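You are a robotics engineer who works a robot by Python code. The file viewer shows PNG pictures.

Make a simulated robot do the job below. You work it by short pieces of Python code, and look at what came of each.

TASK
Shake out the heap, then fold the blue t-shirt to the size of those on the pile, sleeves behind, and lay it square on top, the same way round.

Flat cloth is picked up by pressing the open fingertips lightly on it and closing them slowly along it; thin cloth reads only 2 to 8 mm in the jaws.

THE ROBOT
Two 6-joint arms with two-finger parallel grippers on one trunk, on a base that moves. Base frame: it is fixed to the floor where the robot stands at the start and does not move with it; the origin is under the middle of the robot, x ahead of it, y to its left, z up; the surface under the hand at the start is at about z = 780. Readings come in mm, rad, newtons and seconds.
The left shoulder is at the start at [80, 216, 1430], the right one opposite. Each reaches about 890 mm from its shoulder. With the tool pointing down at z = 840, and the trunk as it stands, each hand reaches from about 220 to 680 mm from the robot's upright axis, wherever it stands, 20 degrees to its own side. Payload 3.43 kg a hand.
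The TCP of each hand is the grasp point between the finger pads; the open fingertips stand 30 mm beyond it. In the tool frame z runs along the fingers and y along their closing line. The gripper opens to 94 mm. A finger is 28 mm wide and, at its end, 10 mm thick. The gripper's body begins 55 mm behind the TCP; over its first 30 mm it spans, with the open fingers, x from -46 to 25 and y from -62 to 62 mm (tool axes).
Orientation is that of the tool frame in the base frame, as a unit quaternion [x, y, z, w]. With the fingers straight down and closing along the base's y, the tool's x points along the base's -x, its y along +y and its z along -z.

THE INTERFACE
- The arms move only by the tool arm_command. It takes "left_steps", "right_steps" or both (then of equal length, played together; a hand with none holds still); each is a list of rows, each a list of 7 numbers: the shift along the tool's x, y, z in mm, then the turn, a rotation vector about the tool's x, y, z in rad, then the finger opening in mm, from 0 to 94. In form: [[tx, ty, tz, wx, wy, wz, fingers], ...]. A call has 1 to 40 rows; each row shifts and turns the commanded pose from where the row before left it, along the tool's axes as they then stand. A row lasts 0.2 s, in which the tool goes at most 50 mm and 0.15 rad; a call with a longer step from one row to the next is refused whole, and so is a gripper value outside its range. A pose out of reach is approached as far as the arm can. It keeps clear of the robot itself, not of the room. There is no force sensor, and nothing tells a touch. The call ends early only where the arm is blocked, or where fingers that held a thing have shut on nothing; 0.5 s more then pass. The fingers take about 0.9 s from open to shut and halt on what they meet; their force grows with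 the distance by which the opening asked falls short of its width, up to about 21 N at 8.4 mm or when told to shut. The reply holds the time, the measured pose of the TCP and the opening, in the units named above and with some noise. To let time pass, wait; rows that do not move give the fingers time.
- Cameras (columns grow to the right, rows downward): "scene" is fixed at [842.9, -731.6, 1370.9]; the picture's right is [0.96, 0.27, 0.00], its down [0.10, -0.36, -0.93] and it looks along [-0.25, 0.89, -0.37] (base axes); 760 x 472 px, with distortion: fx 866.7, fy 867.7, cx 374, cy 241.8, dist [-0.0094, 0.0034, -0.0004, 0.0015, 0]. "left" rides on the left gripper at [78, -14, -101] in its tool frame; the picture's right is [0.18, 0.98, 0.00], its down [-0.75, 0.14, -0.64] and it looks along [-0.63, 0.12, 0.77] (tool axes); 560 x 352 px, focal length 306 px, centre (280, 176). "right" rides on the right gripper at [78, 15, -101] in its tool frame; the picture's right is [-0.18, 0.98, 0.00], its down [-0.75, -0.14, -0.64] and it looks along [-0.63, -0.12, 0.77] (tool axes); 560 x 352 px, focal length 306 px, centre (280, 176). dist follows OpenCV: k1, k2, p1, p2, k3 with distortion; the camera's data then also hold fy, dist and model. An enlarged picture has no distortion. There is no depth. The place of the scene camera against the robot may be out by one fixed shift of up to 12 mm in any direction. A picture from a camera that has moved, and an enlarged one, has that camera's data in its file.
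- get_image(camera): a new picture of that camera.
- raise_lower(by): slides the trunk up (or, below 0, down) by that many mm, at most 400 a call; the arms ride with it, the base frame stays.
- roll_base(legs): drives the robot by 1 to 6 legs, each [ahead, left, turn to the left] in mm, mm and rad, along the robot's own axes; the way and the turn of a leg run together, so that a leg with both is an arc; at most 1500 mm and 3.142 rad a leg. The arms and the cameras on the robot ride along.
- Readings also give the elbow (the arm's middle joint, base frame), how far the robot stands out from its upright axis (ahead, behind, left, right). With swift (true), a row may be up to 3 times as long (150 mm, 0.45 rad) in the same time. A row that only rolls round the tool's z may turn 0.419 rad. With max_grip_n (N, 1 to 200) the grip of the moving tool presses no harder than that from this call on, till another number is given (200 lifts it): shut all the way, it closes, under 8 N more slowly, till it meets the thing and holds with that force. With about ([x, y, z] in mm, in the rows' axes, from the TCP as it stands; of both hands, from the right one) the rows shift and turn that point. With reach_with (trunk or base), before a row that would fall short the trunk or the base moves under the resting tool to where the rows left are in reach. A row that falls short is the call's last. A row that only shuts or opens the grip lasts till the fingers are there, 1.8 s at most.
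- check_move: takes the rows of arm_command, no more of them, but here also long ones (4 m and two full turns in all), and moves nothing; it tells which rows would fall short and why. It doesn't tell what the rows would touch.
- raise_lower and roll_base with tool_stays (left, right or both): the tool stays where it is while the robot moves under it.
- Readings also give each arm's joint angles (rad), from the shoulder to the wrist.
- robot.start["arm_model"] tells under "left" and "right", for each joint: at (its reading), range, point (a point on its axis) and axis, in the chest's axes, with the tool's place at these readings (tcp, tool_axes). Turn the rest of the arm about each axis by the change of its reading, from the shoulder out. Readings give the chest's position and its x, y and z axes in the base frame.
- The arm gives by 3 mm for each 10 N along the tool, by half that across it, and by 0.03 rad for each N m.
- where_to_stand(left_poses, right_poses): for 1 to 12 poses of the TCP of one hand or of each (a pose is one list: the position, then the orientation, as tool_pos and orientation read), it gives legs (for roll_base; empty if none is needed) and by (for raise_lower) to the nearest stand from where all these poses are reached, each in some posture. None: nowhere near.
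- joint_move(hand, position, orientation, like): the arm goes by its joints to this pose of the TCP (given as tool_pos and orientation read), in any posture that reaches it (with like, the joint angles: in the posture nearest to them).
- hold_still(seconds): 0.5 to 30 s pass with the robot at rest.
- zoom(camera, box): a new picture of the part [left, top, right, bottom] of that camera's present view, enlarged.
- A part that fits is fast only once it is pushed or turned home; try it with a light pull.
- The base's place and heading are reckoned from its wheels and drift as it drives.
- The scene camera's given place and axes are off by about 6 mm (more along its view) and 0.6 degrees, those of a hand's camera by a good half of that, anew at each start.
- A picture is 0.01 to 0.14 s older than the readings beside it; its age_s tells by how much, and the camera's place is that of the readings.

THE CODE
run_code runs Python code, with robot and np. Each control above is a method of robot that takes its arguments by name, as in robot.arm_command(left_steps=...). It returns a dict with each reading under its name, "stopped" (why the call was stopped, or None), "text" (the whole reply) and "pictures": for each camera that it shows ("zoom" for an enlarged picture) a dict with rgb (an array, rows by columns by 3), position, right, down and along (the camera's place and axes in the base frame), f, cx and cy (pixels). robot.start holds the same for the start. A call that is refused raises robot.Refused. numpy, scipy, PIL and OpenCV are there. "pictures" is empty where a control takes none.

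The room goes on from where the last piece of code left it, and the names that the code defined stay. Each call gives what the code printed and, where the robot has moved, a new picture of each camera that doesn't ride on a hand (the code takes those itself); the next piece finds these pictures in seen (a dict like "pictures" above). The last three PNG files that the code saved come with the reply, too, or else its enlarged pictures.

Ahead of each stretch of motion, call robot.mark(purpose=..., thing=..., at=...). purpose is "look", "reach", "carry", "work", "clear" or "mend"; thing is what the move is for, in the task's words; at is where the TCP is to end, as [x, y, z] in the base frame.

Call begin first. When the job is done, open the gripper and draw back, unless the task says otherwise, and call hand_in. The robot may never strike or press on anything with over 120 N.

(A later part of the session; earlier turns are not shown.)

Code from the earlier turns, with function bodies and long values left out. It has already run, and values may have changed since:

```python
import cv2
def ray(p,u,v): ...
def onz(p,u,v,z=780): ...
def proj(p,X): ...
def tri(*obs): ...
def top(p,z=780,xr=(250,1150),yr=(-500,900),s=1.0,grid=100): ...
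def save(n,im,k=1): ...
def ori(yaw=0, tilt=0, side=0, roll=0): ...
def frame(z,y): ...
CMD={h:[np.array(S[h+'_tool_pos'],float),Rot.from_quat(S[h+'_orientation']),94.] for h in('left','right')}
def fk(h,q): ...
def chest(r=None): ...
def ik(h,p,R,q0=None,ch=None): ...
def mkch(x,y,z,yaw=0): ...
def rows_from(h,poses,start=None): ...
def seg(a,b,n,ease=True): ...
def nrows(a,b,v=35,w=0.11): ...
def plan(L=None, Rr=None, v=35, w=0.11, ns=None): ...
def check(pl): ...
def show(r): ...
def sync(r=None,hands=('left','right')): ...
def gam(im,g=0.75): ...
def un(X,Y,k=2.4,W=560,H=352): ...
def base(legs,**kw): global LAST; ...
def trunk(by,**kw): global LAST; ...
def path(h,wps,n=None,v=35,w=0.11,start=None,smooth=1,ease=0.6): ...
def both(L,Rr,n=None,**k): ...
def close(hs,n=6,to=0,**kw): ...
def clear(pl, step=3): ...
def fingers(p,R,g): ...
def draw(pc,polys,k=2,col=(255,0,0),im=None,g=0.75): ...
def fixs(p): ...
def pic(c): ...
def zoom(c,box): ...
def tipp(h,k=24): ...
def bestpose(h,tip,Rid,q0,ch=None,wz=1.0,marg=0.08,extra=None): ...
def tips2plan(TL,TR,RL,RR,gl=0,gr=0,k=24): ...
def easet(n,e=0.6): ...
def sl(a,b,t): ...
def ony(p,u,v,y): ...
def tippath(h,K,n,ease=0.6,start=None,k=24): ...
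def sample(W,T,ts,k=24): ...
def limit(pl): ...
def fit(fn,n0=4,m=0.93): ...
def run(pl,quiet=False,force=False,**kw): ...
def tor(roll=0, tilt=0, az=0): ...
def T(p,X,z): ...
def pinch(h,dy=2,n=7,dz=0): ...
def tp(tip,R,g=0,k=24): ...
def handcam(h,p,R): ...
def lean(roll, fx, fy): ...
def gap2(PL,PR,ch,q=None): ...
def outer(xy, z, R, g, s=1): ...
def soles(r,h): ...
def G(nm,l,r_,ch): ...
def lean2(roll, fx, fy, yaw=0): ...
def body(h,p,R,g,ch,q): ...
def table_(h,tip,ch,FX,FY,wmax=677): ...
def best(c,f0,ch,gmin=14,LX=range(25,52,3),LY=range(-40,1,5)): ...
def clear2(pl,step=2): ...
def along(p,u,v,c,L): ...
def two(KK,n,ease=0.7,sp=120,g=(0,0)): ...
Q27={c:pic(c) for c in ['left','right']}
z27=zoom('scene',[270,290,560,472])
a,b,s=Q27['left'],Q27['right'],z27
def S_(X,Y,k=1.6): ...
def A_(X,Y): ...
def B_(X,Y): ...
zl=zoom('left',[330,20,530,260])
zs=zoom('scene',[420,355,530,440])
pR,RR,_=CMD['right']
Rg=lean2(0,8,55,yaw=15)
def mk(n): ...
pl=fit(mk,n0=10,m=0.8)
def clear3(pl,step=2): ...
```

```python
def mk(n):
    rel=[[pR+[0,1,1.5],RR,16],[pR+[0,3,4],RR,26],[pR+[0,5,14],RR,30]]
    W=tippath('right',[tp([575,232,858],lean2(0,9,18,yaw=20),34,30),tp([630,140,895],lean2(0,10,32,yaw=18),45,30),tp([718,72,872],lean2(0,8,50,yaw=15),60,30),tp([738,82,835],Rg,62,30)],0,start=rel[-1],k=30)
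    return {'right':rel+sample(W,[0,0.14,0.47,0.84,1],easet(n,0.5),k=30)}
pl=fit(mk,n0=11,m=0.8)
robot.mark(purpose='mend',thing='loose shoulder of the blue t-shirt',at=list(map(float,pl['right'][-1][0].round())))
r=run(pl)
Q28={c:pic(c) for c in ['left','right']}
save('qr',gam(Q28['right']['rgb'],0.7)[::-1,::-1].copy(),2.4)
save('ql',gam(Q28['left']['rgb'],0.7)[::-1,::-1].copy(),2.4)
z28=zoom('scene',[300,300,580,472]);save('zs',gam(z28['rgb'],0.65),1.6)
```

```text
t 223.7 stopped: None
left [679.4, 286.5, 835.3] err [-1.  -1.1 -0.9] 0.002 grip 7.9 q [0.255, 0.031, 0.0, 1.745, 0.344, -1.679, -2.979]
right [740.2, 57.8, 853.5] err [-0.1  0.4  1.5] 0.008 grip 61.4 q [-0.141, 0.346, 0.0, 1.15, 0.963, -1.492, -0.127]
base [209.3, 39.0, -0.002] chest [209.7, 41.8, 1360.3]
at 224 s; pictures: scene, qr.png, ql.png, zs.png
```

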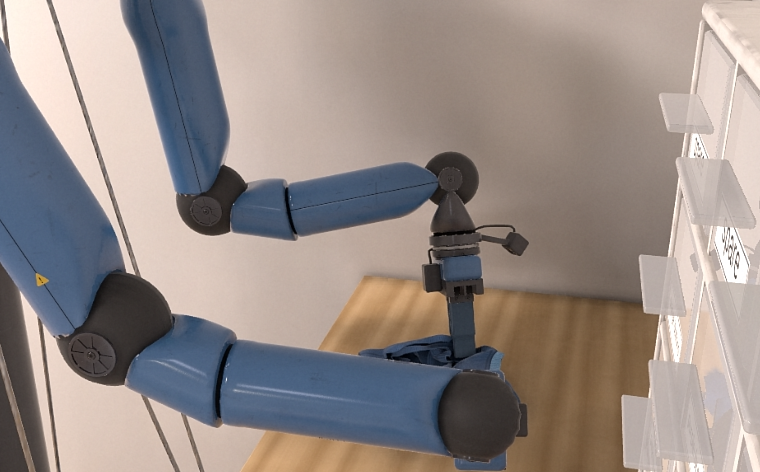

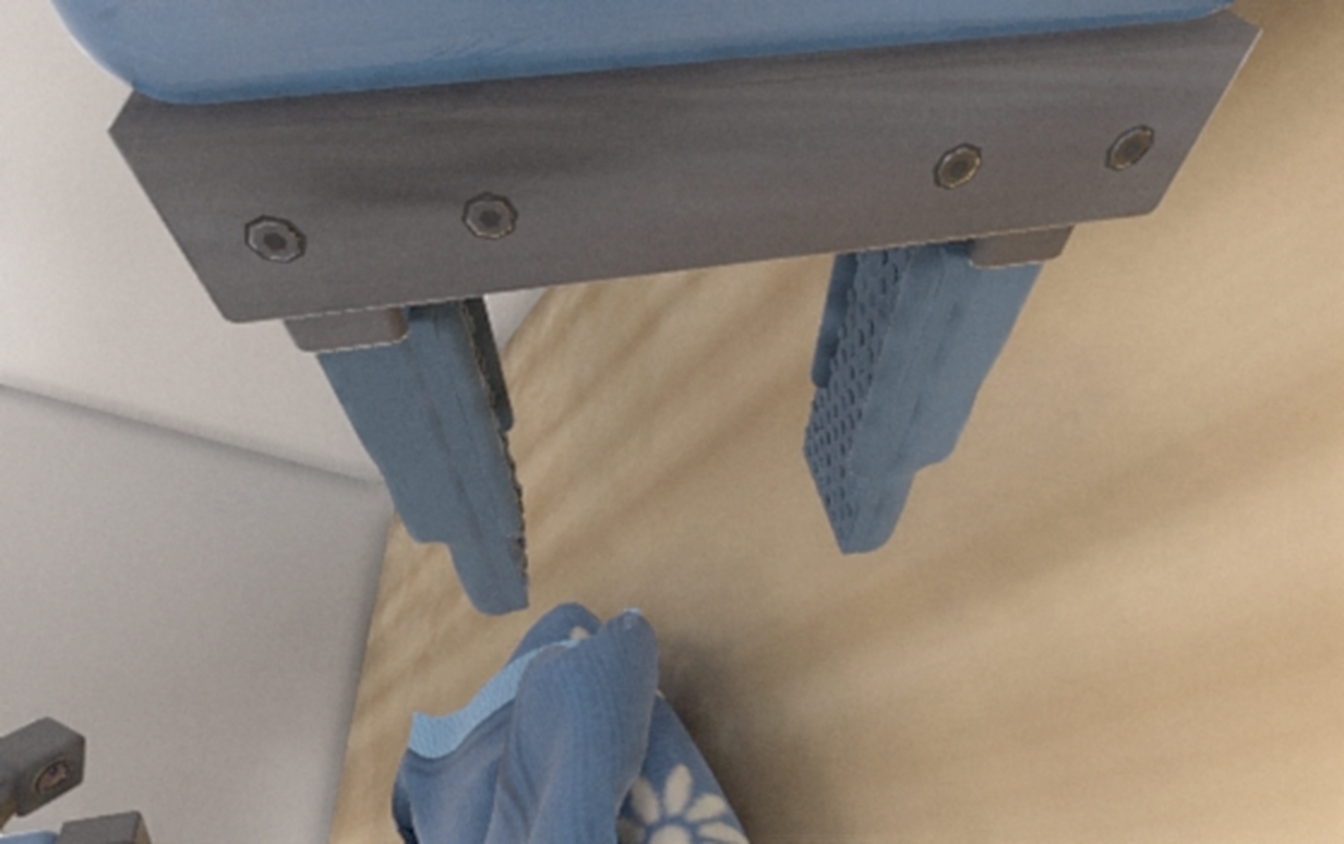

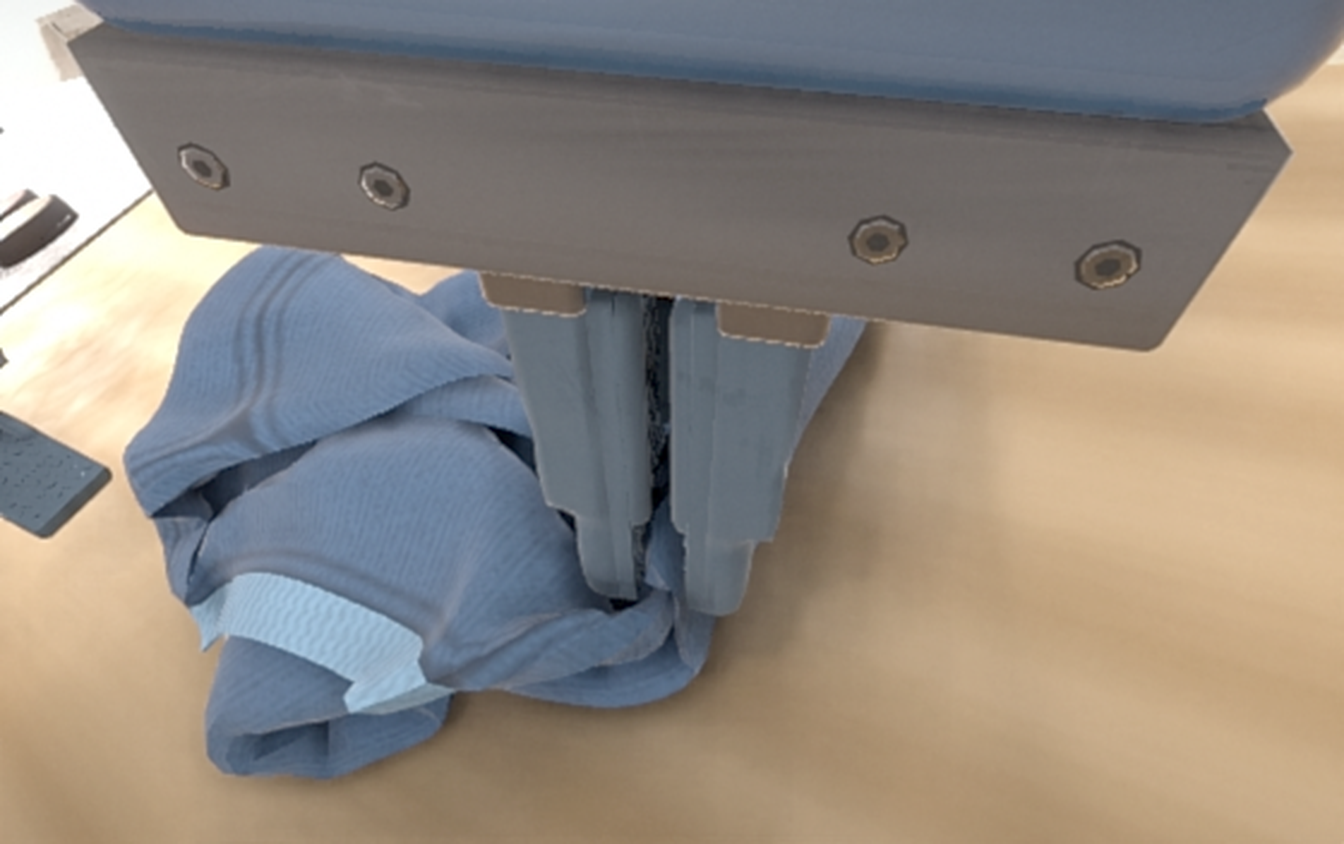

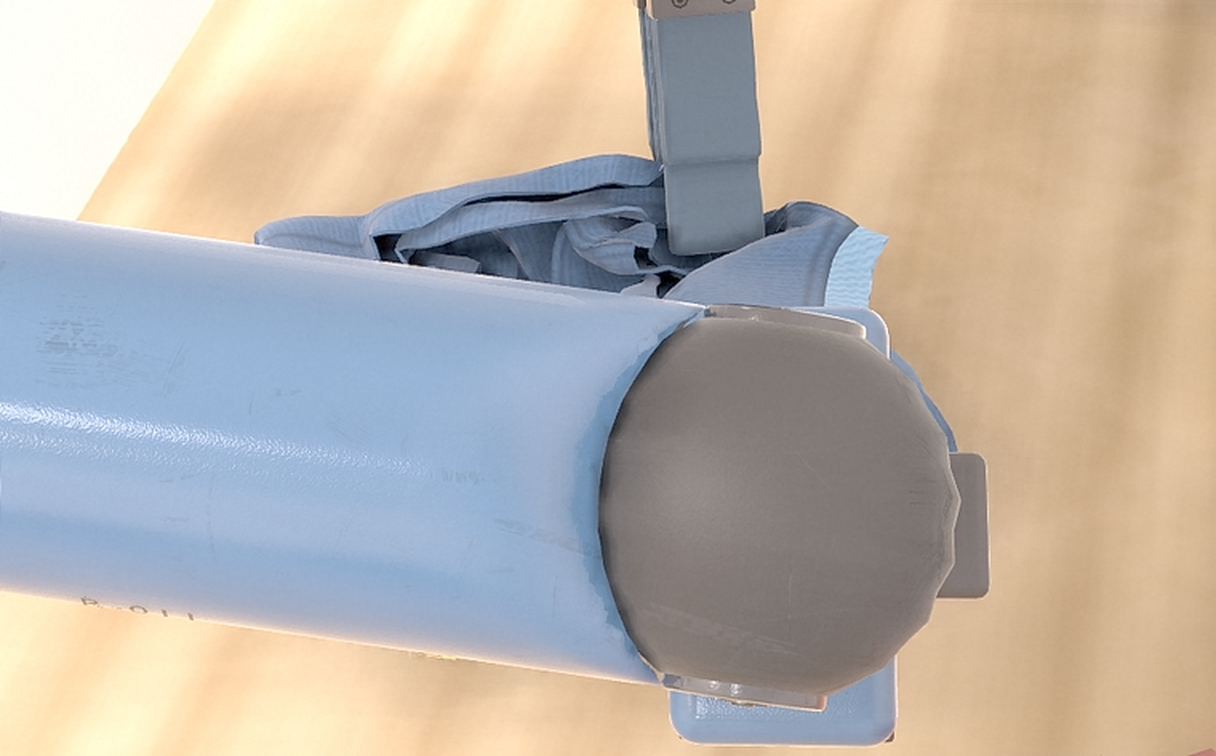

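```python
a,b,s=Q28['left'],Q28['right'],z27
zr=zoom('right',[250,0,410,110]);save('zr',gam(zr['rgb'],0.6)[::-1,::-1].copy(),2.2)
print('neck tip',tri((a,*un(203,650)),(b,*un(634,611))),tri((s,978/1.6,537/1.6),(b,*un(634,611))))
def blue(p):
    im=p['rgb'].astype(int);return (im[...,2]>im[...,0]+8)
def hull(P,views):
    ok=np.ones(P.shape[:-1],bool)
    for p in views:
        uv=np.round(proj(p,P)).astype(int);m=blue(p);H,W=m.shape
        ins=(uv[...,0]>=0)&(uv[...,0]<W)&(uv[...,1]>=0)&(uv[...,1]<H)
        ok&=np.where(ins,m[np.clip(uv[...,1],0,H-1),np.clip(uv[...,0],0,W-1)],True)
    return ok
ims=[]
for x in (705,720,735,748):
    Y,Z=np.meshgrid(np.arange(90,210,0.4),np.arange(860,778,-0.4));P=np.stack([np.full_like(Y,x),Y,Z],-1)
    im=np.zeros(Y.shape+(3,),np.uint8)
    for i,v in enumerate([a,b,s]): im[...,i]=hull(P,[v])*230
    for y in range(100,210,20): cv2.line(im,(int((y-90)*2.5),0),(int((y-90)*2.5),205),(90,90,90));cv2.putText(im,str(y),(int((y-90)*2.5),10),0,0.35,(0,0,0))
    for z in range(780,860,20): cv2.line(im,(0,int((860-z)*2.5)),(300,int((860-z)*2.5)),(90,90,90));cv2.putText(im,str(z),(270,int((860-z)*2.5)-2),0,0.35,(0,0,0))
    ims.append(im)
save('t',np.vstack([np.hstack(ims[:2]),np.hstack(ims[2:])]),2)
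```

```text
neck tip (array([754.18790822, 158.82857011, 795.29198523]), [0.017001153075822634, 0.01700115307563619]) (array([752.32428904, 154.70259944, 797.6965336 ]), [0.24266758253396872, 0.24266758253383727])
at 224 s; pictures: zr.png, t.png
```

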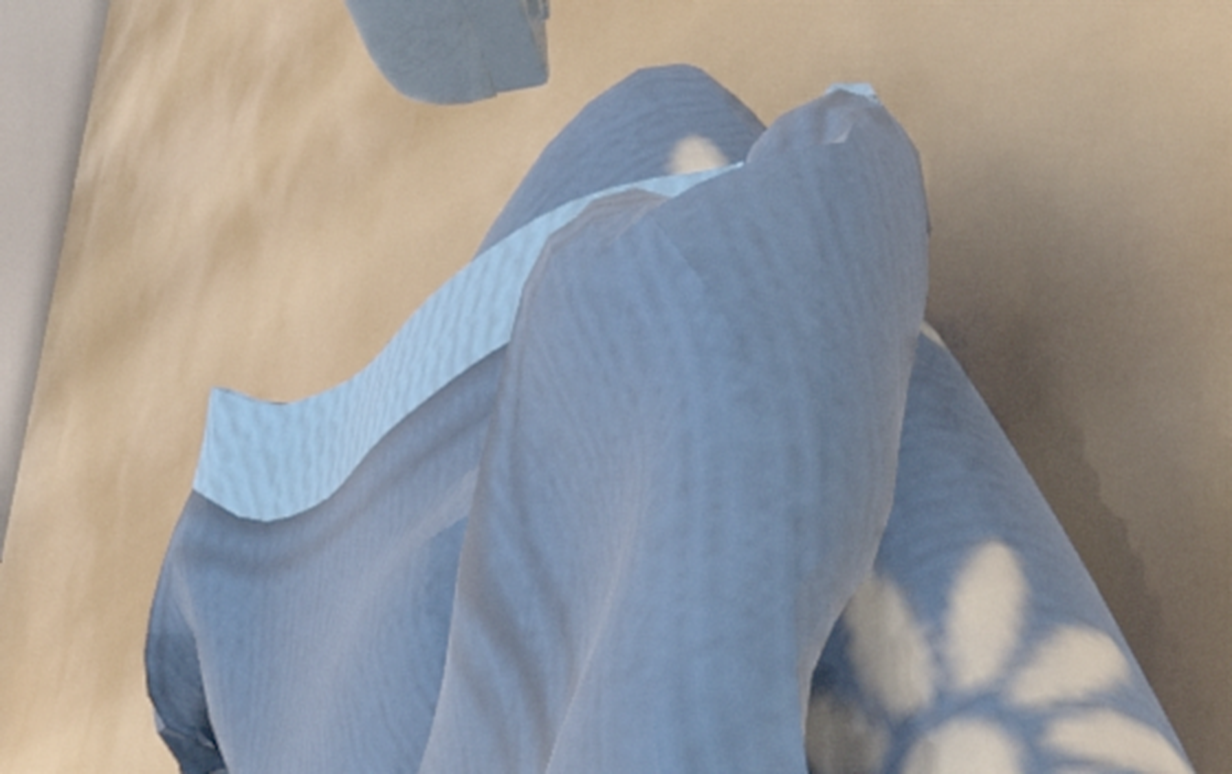

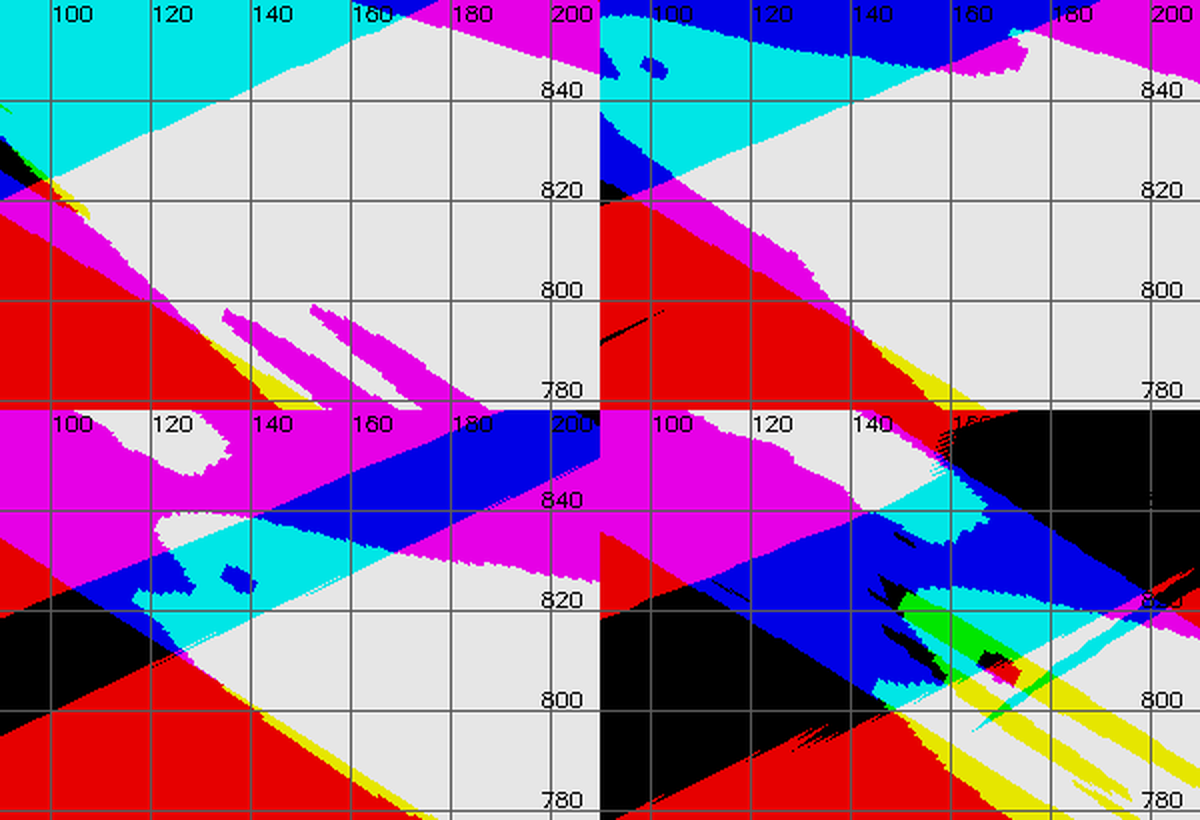

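```python
Rg=lean2(0,3,61,yaw=17)
pl={'right':path('right',[tp([733,105,823],Rg,62,30),tp([717,155,819.5],Rg,62,30)],n=7,ease=0.6)};clear3(pl);check(pl);clear(pl,3)
robot.mark(purpose='mend',thing='loose shoulder of the blue t-shirt',at=list(map(float,pl['right'][-1][0].round())))
r=run(pl);soles(r,'right')
Q29={c:pic(c) for c in ['left','right']}
save('qr',gam(Q29['right']['rgb'],0.7)[::-1,::-1].copy(),2.2)
zl=zoom('left',[360,40,560,200]);save('zl',gam(zl['rgb'],0.65)[::-1,::-1].copy(),2.2)
```

```text
gaps [153. 143. 114.  93.  93.] xmax 763 ymin -222 err 0.0 0.0 wdL 496
7 rows; every row is in reach
gap 87 (at 6) xmax 826 ymax 398 zmin(body) 805 ikerr 0.0 0.0 [ 0.26  0.04  0.    1.74  0.34 -1.68 -2.98] [-0.27  0.47  0.    0.82  1.09 -1.42 -0.26]
t 225.5 stopped: None
left [679.4, 286.6, 835.3] err [-1.  -1.  -0.9] 0.002 grip 7.9 q [0.255, 0.031, 0.0, 1.745, 0.344, -1.679, -2.979]
right [723.3, 129.9, 834.9] err [0.1 0.4 0.9] 0.003 grip 61.4 q [-0.269, 0.468, 0.0, 0.836, 1.087, -1.415, -0.25]
base [209.3, 39.0, -0.002] chest [209.6, 41.9, 1360.3]
right +y sole [712.3 171.5 850.8] -y sole [722.1 139.4 790. ]
at 225 s; pictures: scene, qr.png, zl.png
```

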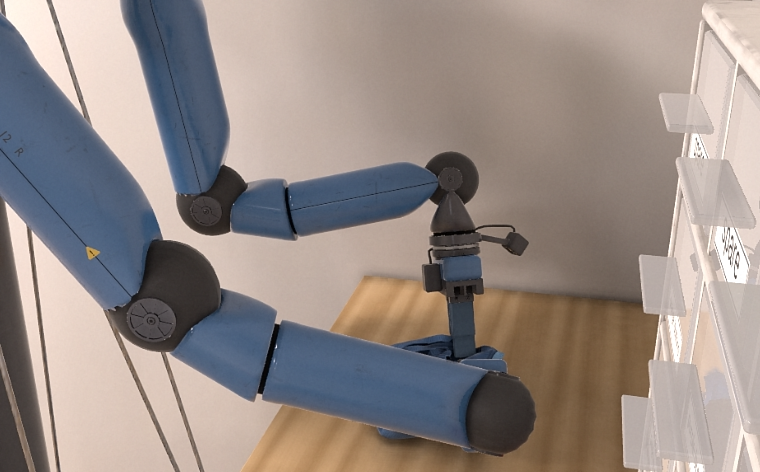

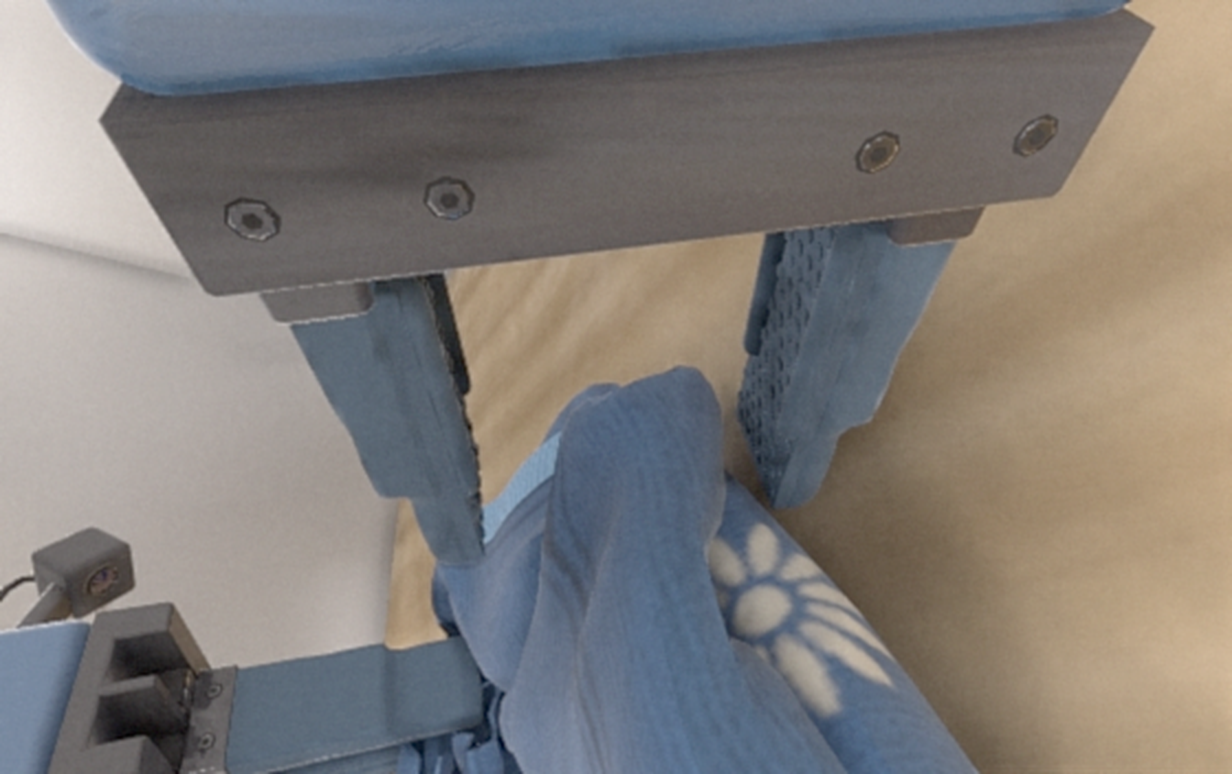

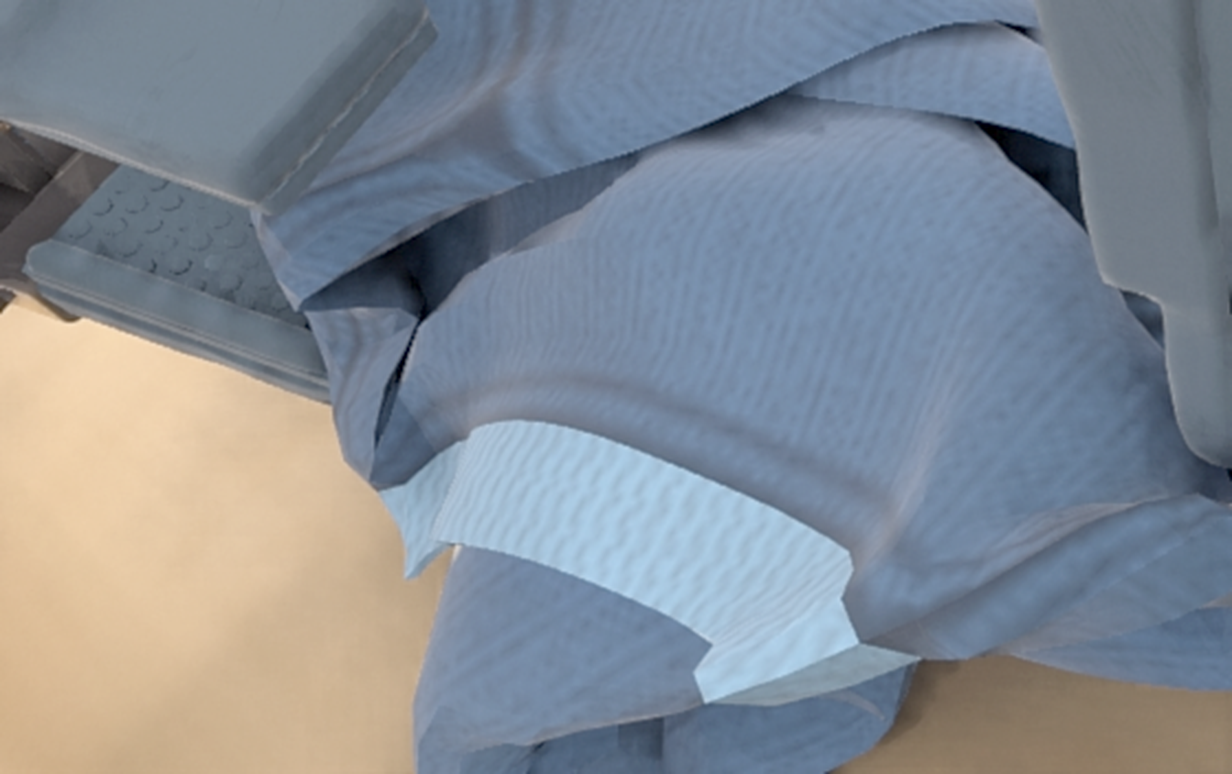

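```python
p,R,_=CMD['right']
P=[[p+np.array([0.3,-0.6,1.0])*i,R,g] for i,g in zip(range(1,7),(50,38,26,14,4,0))]
robot.mark(purpose='mend',thing='loose shoulder of the blue t-shirt',at=list(map(float,P[-1][0].round())))
r=run({'right':P+[P[-1]]})
Q30={c:pic(c) for c in ['left','right']}
save('qr',gam(Q30['right']['rgb'],0.7)[::-1,::-1].copy(),2.2)
zl=zoom('left',[360,40,560,200]);save('zl',gam(zl['rgb'],0.65)[::-1,::-1].copy(),2.2)
zl2=zoom('left',[230,20,450,160]);save('zl2',gam(zl2['rgb'],0.65)[::-1,::-1].copy(),2.2)
```

```text
t 227.2 stopped: None
left [679.4, 286.5, 835.3] err [-1.  -1.1 -0.9] 0.002 grip 7.9 q [0.255, 0.031, 0.0, 1.745, 0.344, -1.679, -2.979]
right [725.4, 126.6, 841.1] err [0.4 0.7 1.1] 0.003 grip 7.6 q [-0.26, 0.464, 0.0, 0.864, 1.082, -1.433, -0.23]
base [209.3, 39.0, -0.002] chest [209.7, 41.9, 1360.3]
at 227 s; pictures: scene, qr.png, zl.png, zl2.png
```

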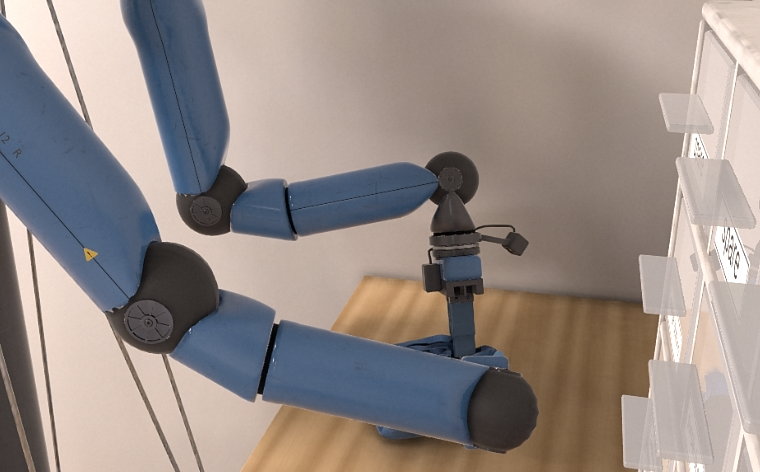

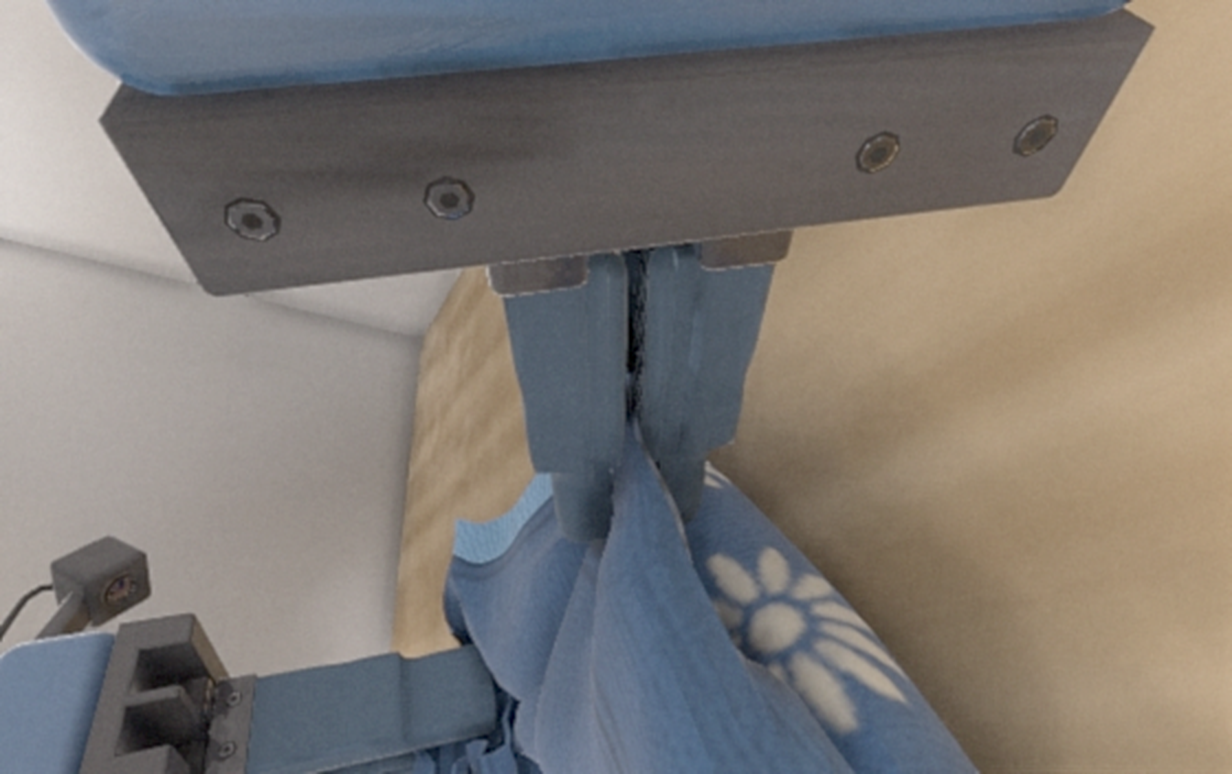

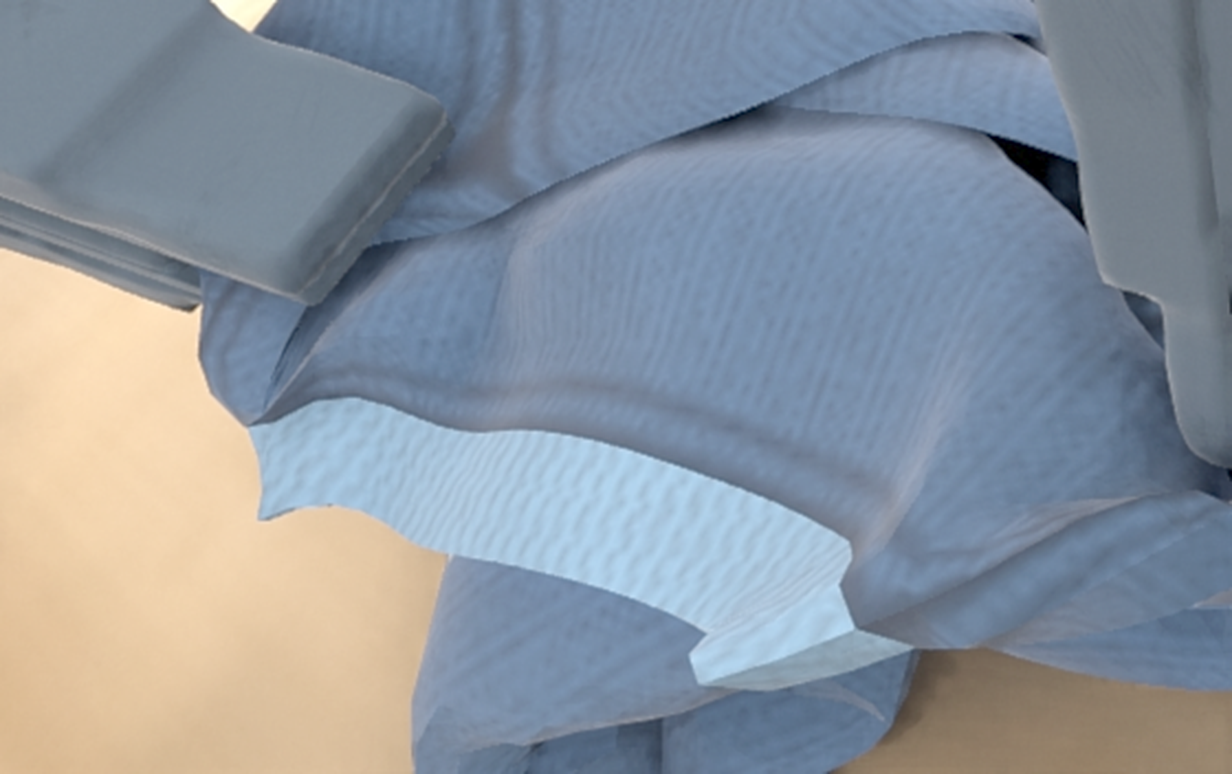

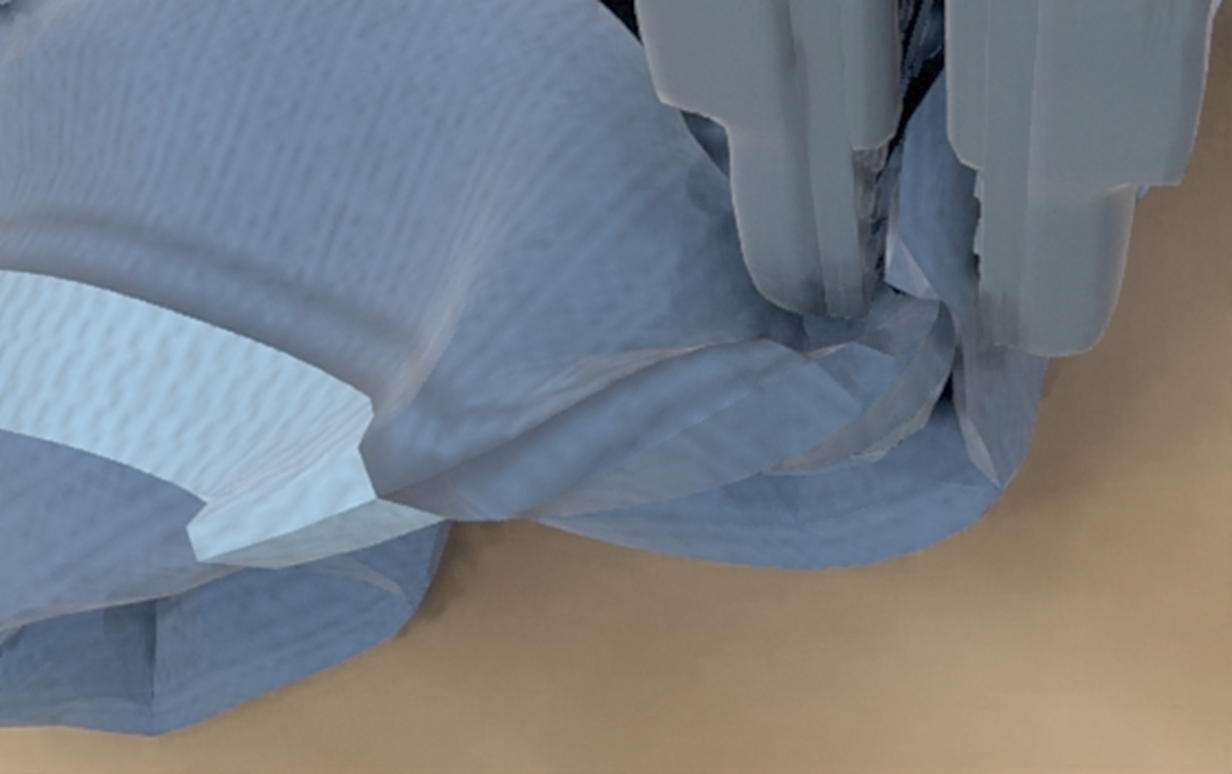

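```python
pL,RL,_=CMD['left']
def mk(n):
    rel=[[pL+[-1,2,1.5],RL,16],[pL+[-3,5,4],RL,26],[pL+[-5,10,16],RL,30]]
    W=tippath('left',[tp([680,296,858],lean2(-180,3,-16,yaw=30),36,30),tp([712,285,885],lean2(-180,0,-3,yaw=100),50,30)],0,start=rel[-1],k=30)
    return {'left':rel+sample(W,[0,0.2,1],easet(n,0.4),k=30)}
pl=fit(mk,n0=8,m=0.95);clear3(pl);check(pl);clear(pl,3)
robot.mark(purpose='mend',thing='far shoulder of the blue t-shirt',at=list(map(float,pl['left'][-1][0].round())))
r=run(pl)
Q31={c:pic(c) for c in ['left','right']}
save('qr',gam(Q31['right']['rgb'],0.7)[::-1,::-1].copy(),2.0)
save('ql',gam(Q31['left']['rgb'],0.65)[::-1,::-1].copy(),2.4)
z31=zoom('scene',[340,300,540,424]);save('zs',gam(z31['rgb'],0.65),1.6)
```

```text
gaps [104. 105. 109. 113. 113. 115. 120. 126. 123. 123.] xmax 772 ymin -222 err 0.0 0.0 wdL 494
17 rows; every row is in reach
gap 106 (at 0) xmax 815 ymax 410 zmin(body) 811 ikerr 0.0 0.0 [ 0.07  0.2   0.    1.82 -0.01 -1.98 -1.46] [-0.26  0.47  0.    0.86  1.08 -1.43 -0.24]
t 231.1 stopped: None
left [709.7, 284.2, 913.6] err [-0.8 -0.5 -1.4] 0.007 grip 49.9 q [0.066, 0.199, 0.0, 1.826, -0.002, -1.972, -1.452]
right [725.5, 126.7, 841.1] err [0.5 0.8 1.1] 0.003 grip 7.6 q [-0.26, 0.464, 0.0, 0.864, 1.082, -1.433, -0.232]
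base [209.3, 39.0, -0.002] chest [209.8, 41.9, 1360.3]
at 231 s; pictures: scene, qr.png, ql.png, zs.png
```

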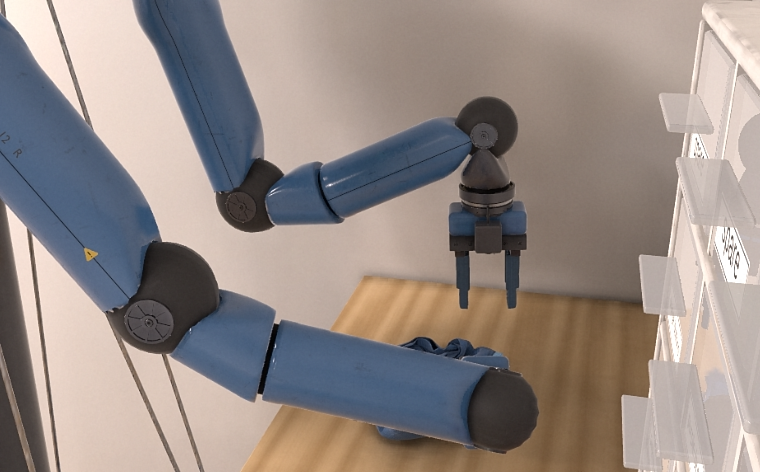

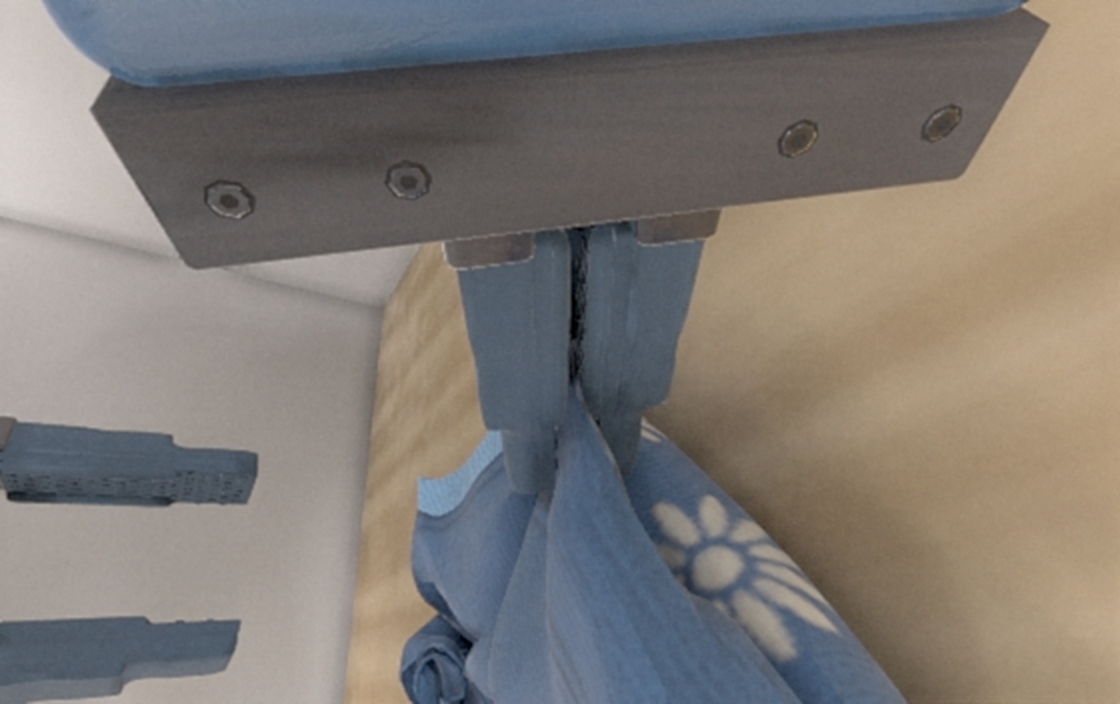

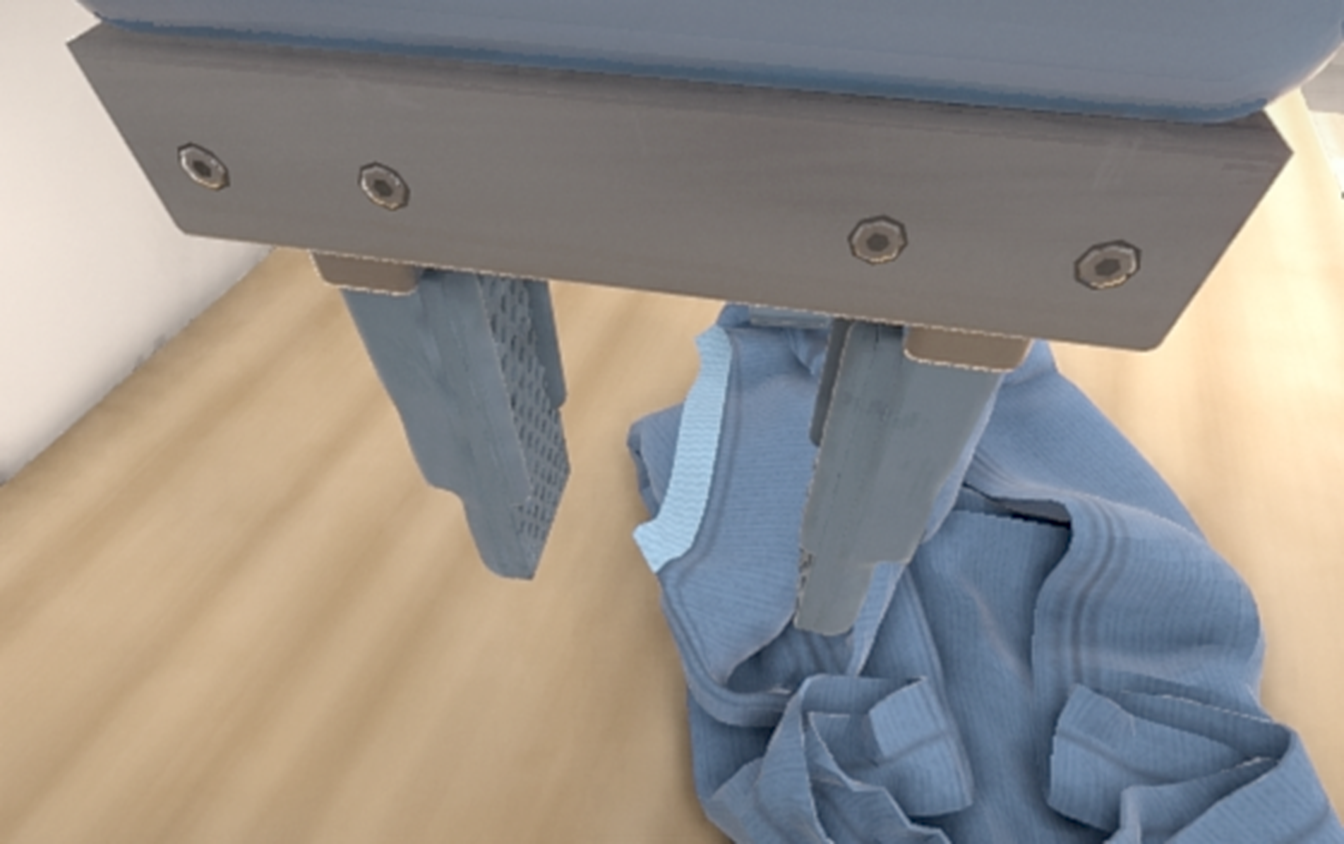

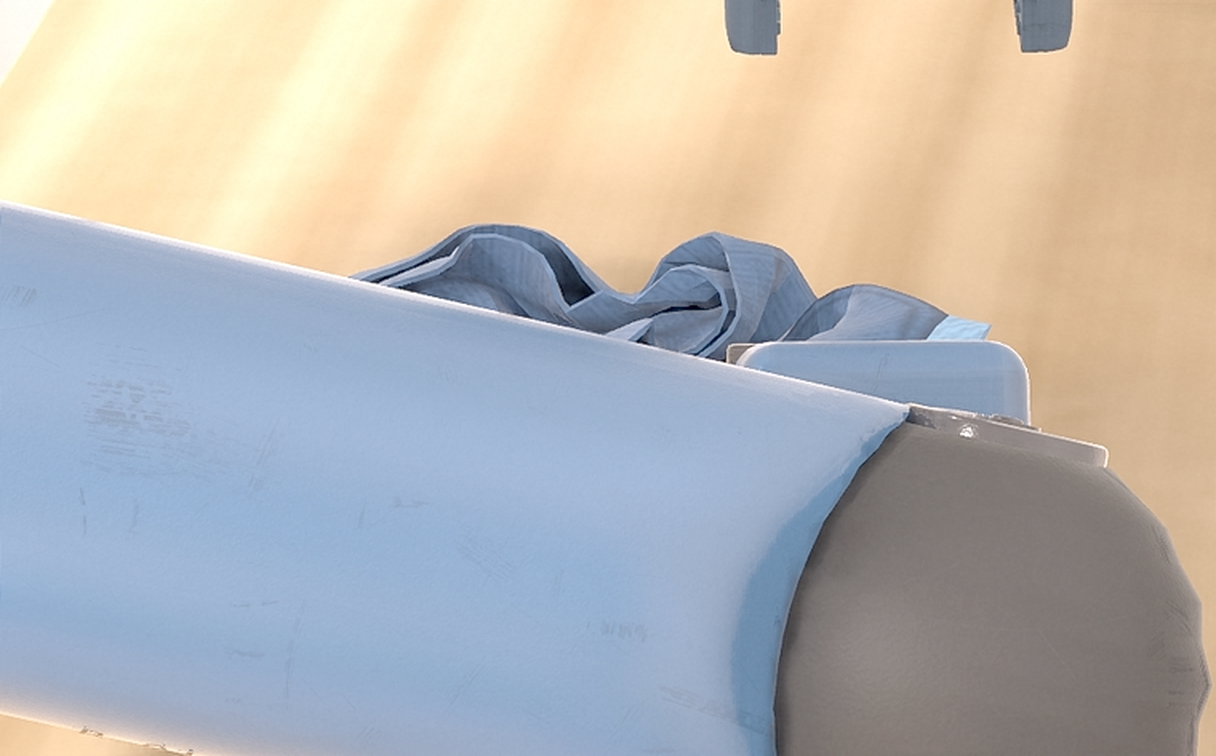

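```python
a,b=Q31['left'],Q31['right']
zl=zoom('left',[130,0,330,150]);save('zl',gam(zl['rgb'],0.65)[::-1,::-1].copy(),2.2)
zr=zoom('right',[270,0,410,130]);save('zr',gam(zr['rgb'],0.55)[::-1,::-1].copy(),1.8)
print('far neck tip',tri((a,*un(634,532)),(b,*un(418,478,2.0))),tri((a,*un(634,532)),(z31,990/1.6,325/1.6)))
print('collar base',tri((a,*un(655,572)),(b,*un(418,512,2.0))))
print('near neck tip',tri((a,*un(697,342)),(Q30['left'],*un(184,586))) )
print('corner',[onz(a,*un(720,718),z).round() for z in (805,815,825)])
save('t',gam(top(a,820,(580,790),(130,330),4.2,10),0.65))
```

```text
far neck tip (array([737.48160378, 255.64252796, 828.24783052]), [1.130095631723962, 1.1300956317240072]) (array([735.40679145, 256.53220459, 829.20513047]), [0.5787274214462128, 0.5787274214461982])
collar base (array([727.08959512, 264.42952915, 824.70924072]), [0.6913932369351855, 0.6913932369352326])
near neck tip (array([745.22980903, 168.77150748, 820.82283516]), [3.8527176105644916, 3.8527176105647456])
corner [array([698., 291., 805.]), array([696., 294., 815.]), array([695., 298., 825.])]
at 231 s; pictures: zl.png, zr.png, t.png
```

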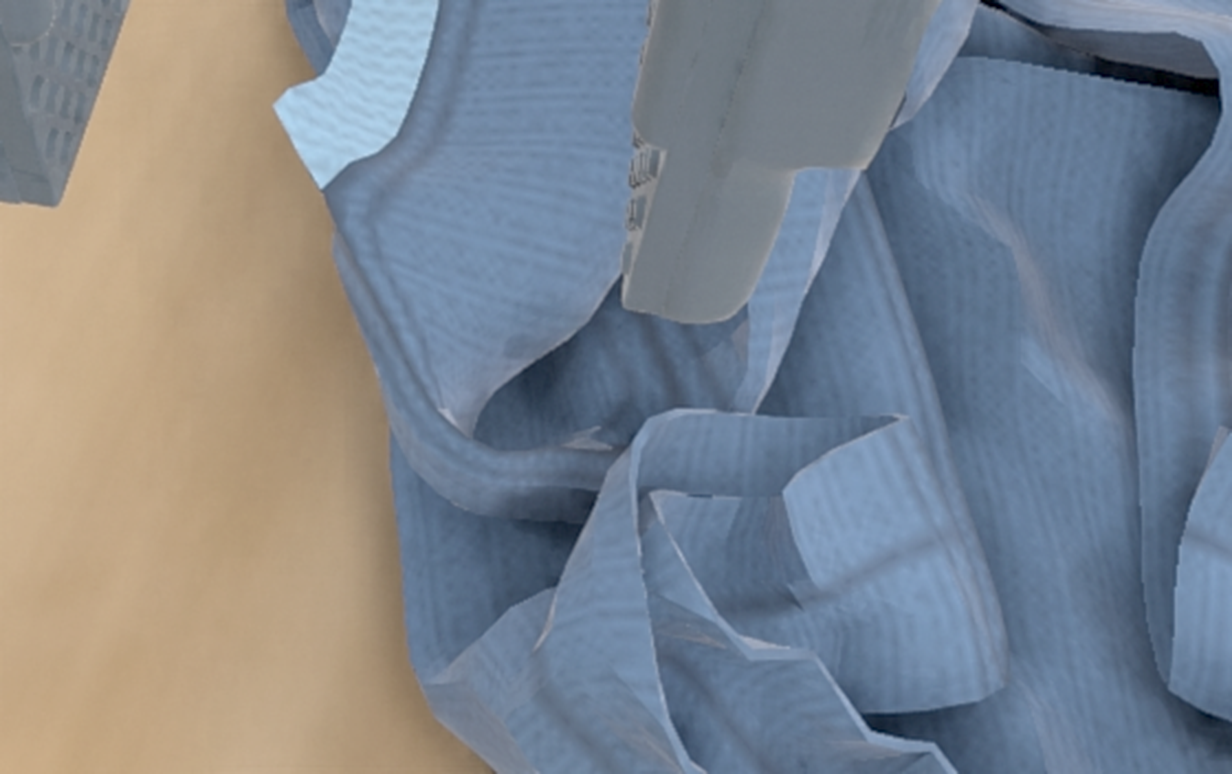

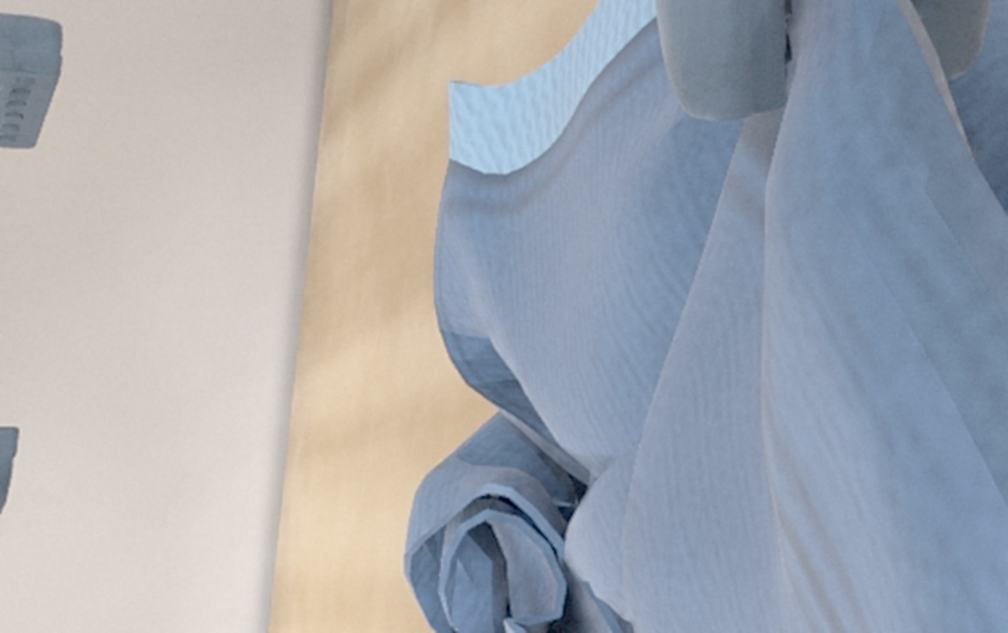

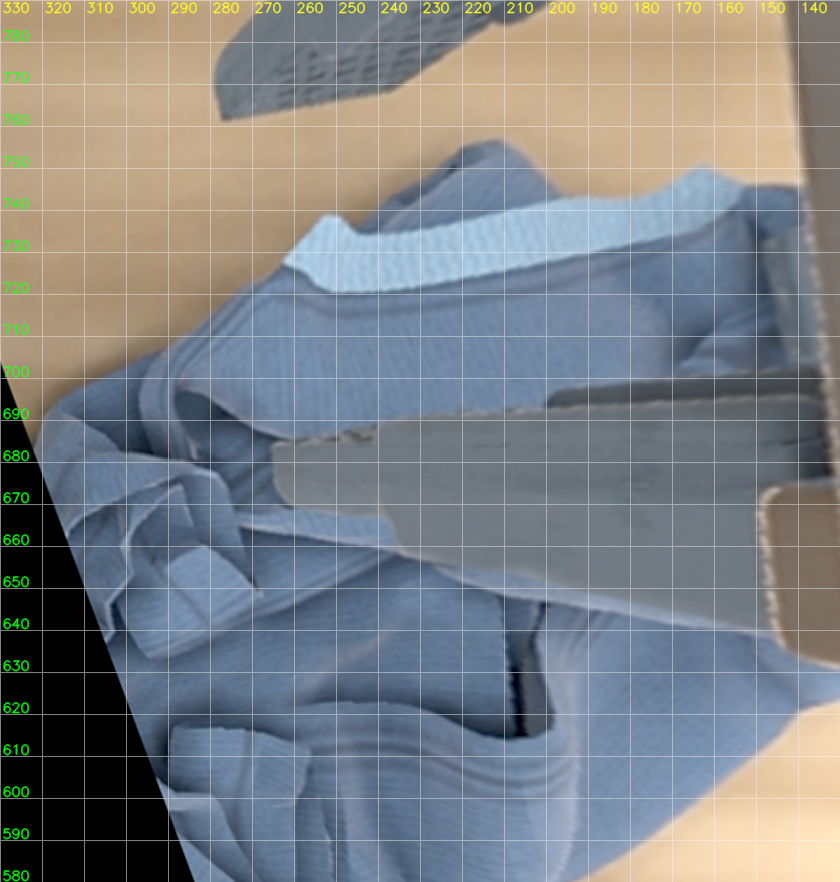

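```python
def dense(P,k,n=12):
    P=np.array(P,float);o=[P[i]*(1-t)+P[i+1]*t for i in range(len(P)-1) for t in np.arange(n)/n]
    return [un(X,Y,k) for X,Y in o]
Rs=dense([(450,160),(438,230),(436,300),(448,350),(470,385),(510,415),(550,448),(592,478)],1.8)
for X,Y in [(330,195),(355,280),(385,360),(415,425),(450,462),(500,475),(550,472),(605,465)]:
    best_=min((( lambda t:(t[1][0],t[0].round()))(tri((zl,*un(X,Y,2.2)),(zr,*uv))) for uv in Rs),key=lambda x:x[0]);print((X,Y),best_)
Hs=dense([(500,413),(420,485),(405,560),(415,610)],1.8)
for X,Y in [(650,420),(600,495),(540,640),(430,685)]:
    best_=min((( lambda t:(t[1][0],t[0].round()))(tri((zl,*un(X,Y,2.2)),(zr,*uv))) for uv in Hs),key=lambda x:x[0]);print('hem',(X,Y),best_)
```

```text
(330, 195) (0.19242605018812634, array([725., 265., 825.]))
(355, 280) (0.11894660975056827, array([718., 275., 823.]))
(385, 360) (0.1511857988952299, array([711., 283., 820.]))
(415, 425) (0.09511828542371081, array([705., 288., 817.]))
(450, 462) (0.004346949811538482, array([700., 289., 813.]))
(500, 475) (0.04356463124399212, array([694., 287., 806.]))
(550, 472) (0.09372366190863597, array([688., 282., 801.]))
(605, 465) (0.6271188055796914, array([683., 276., 795.]))
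hem (650, 420) (0.1409783918029154, array([677., 280., 822.]))
hem (600, 495) (0.1256276021746337, array([681., 289., 819.]))
hem (540, 640) (0.10657964623840886, array([683., 306., 814.]))
hem (430, 685) (0.008514334437442723, array([695., 312., 799.]))
at 231 s; pictures: none, as the robot has not moved
```

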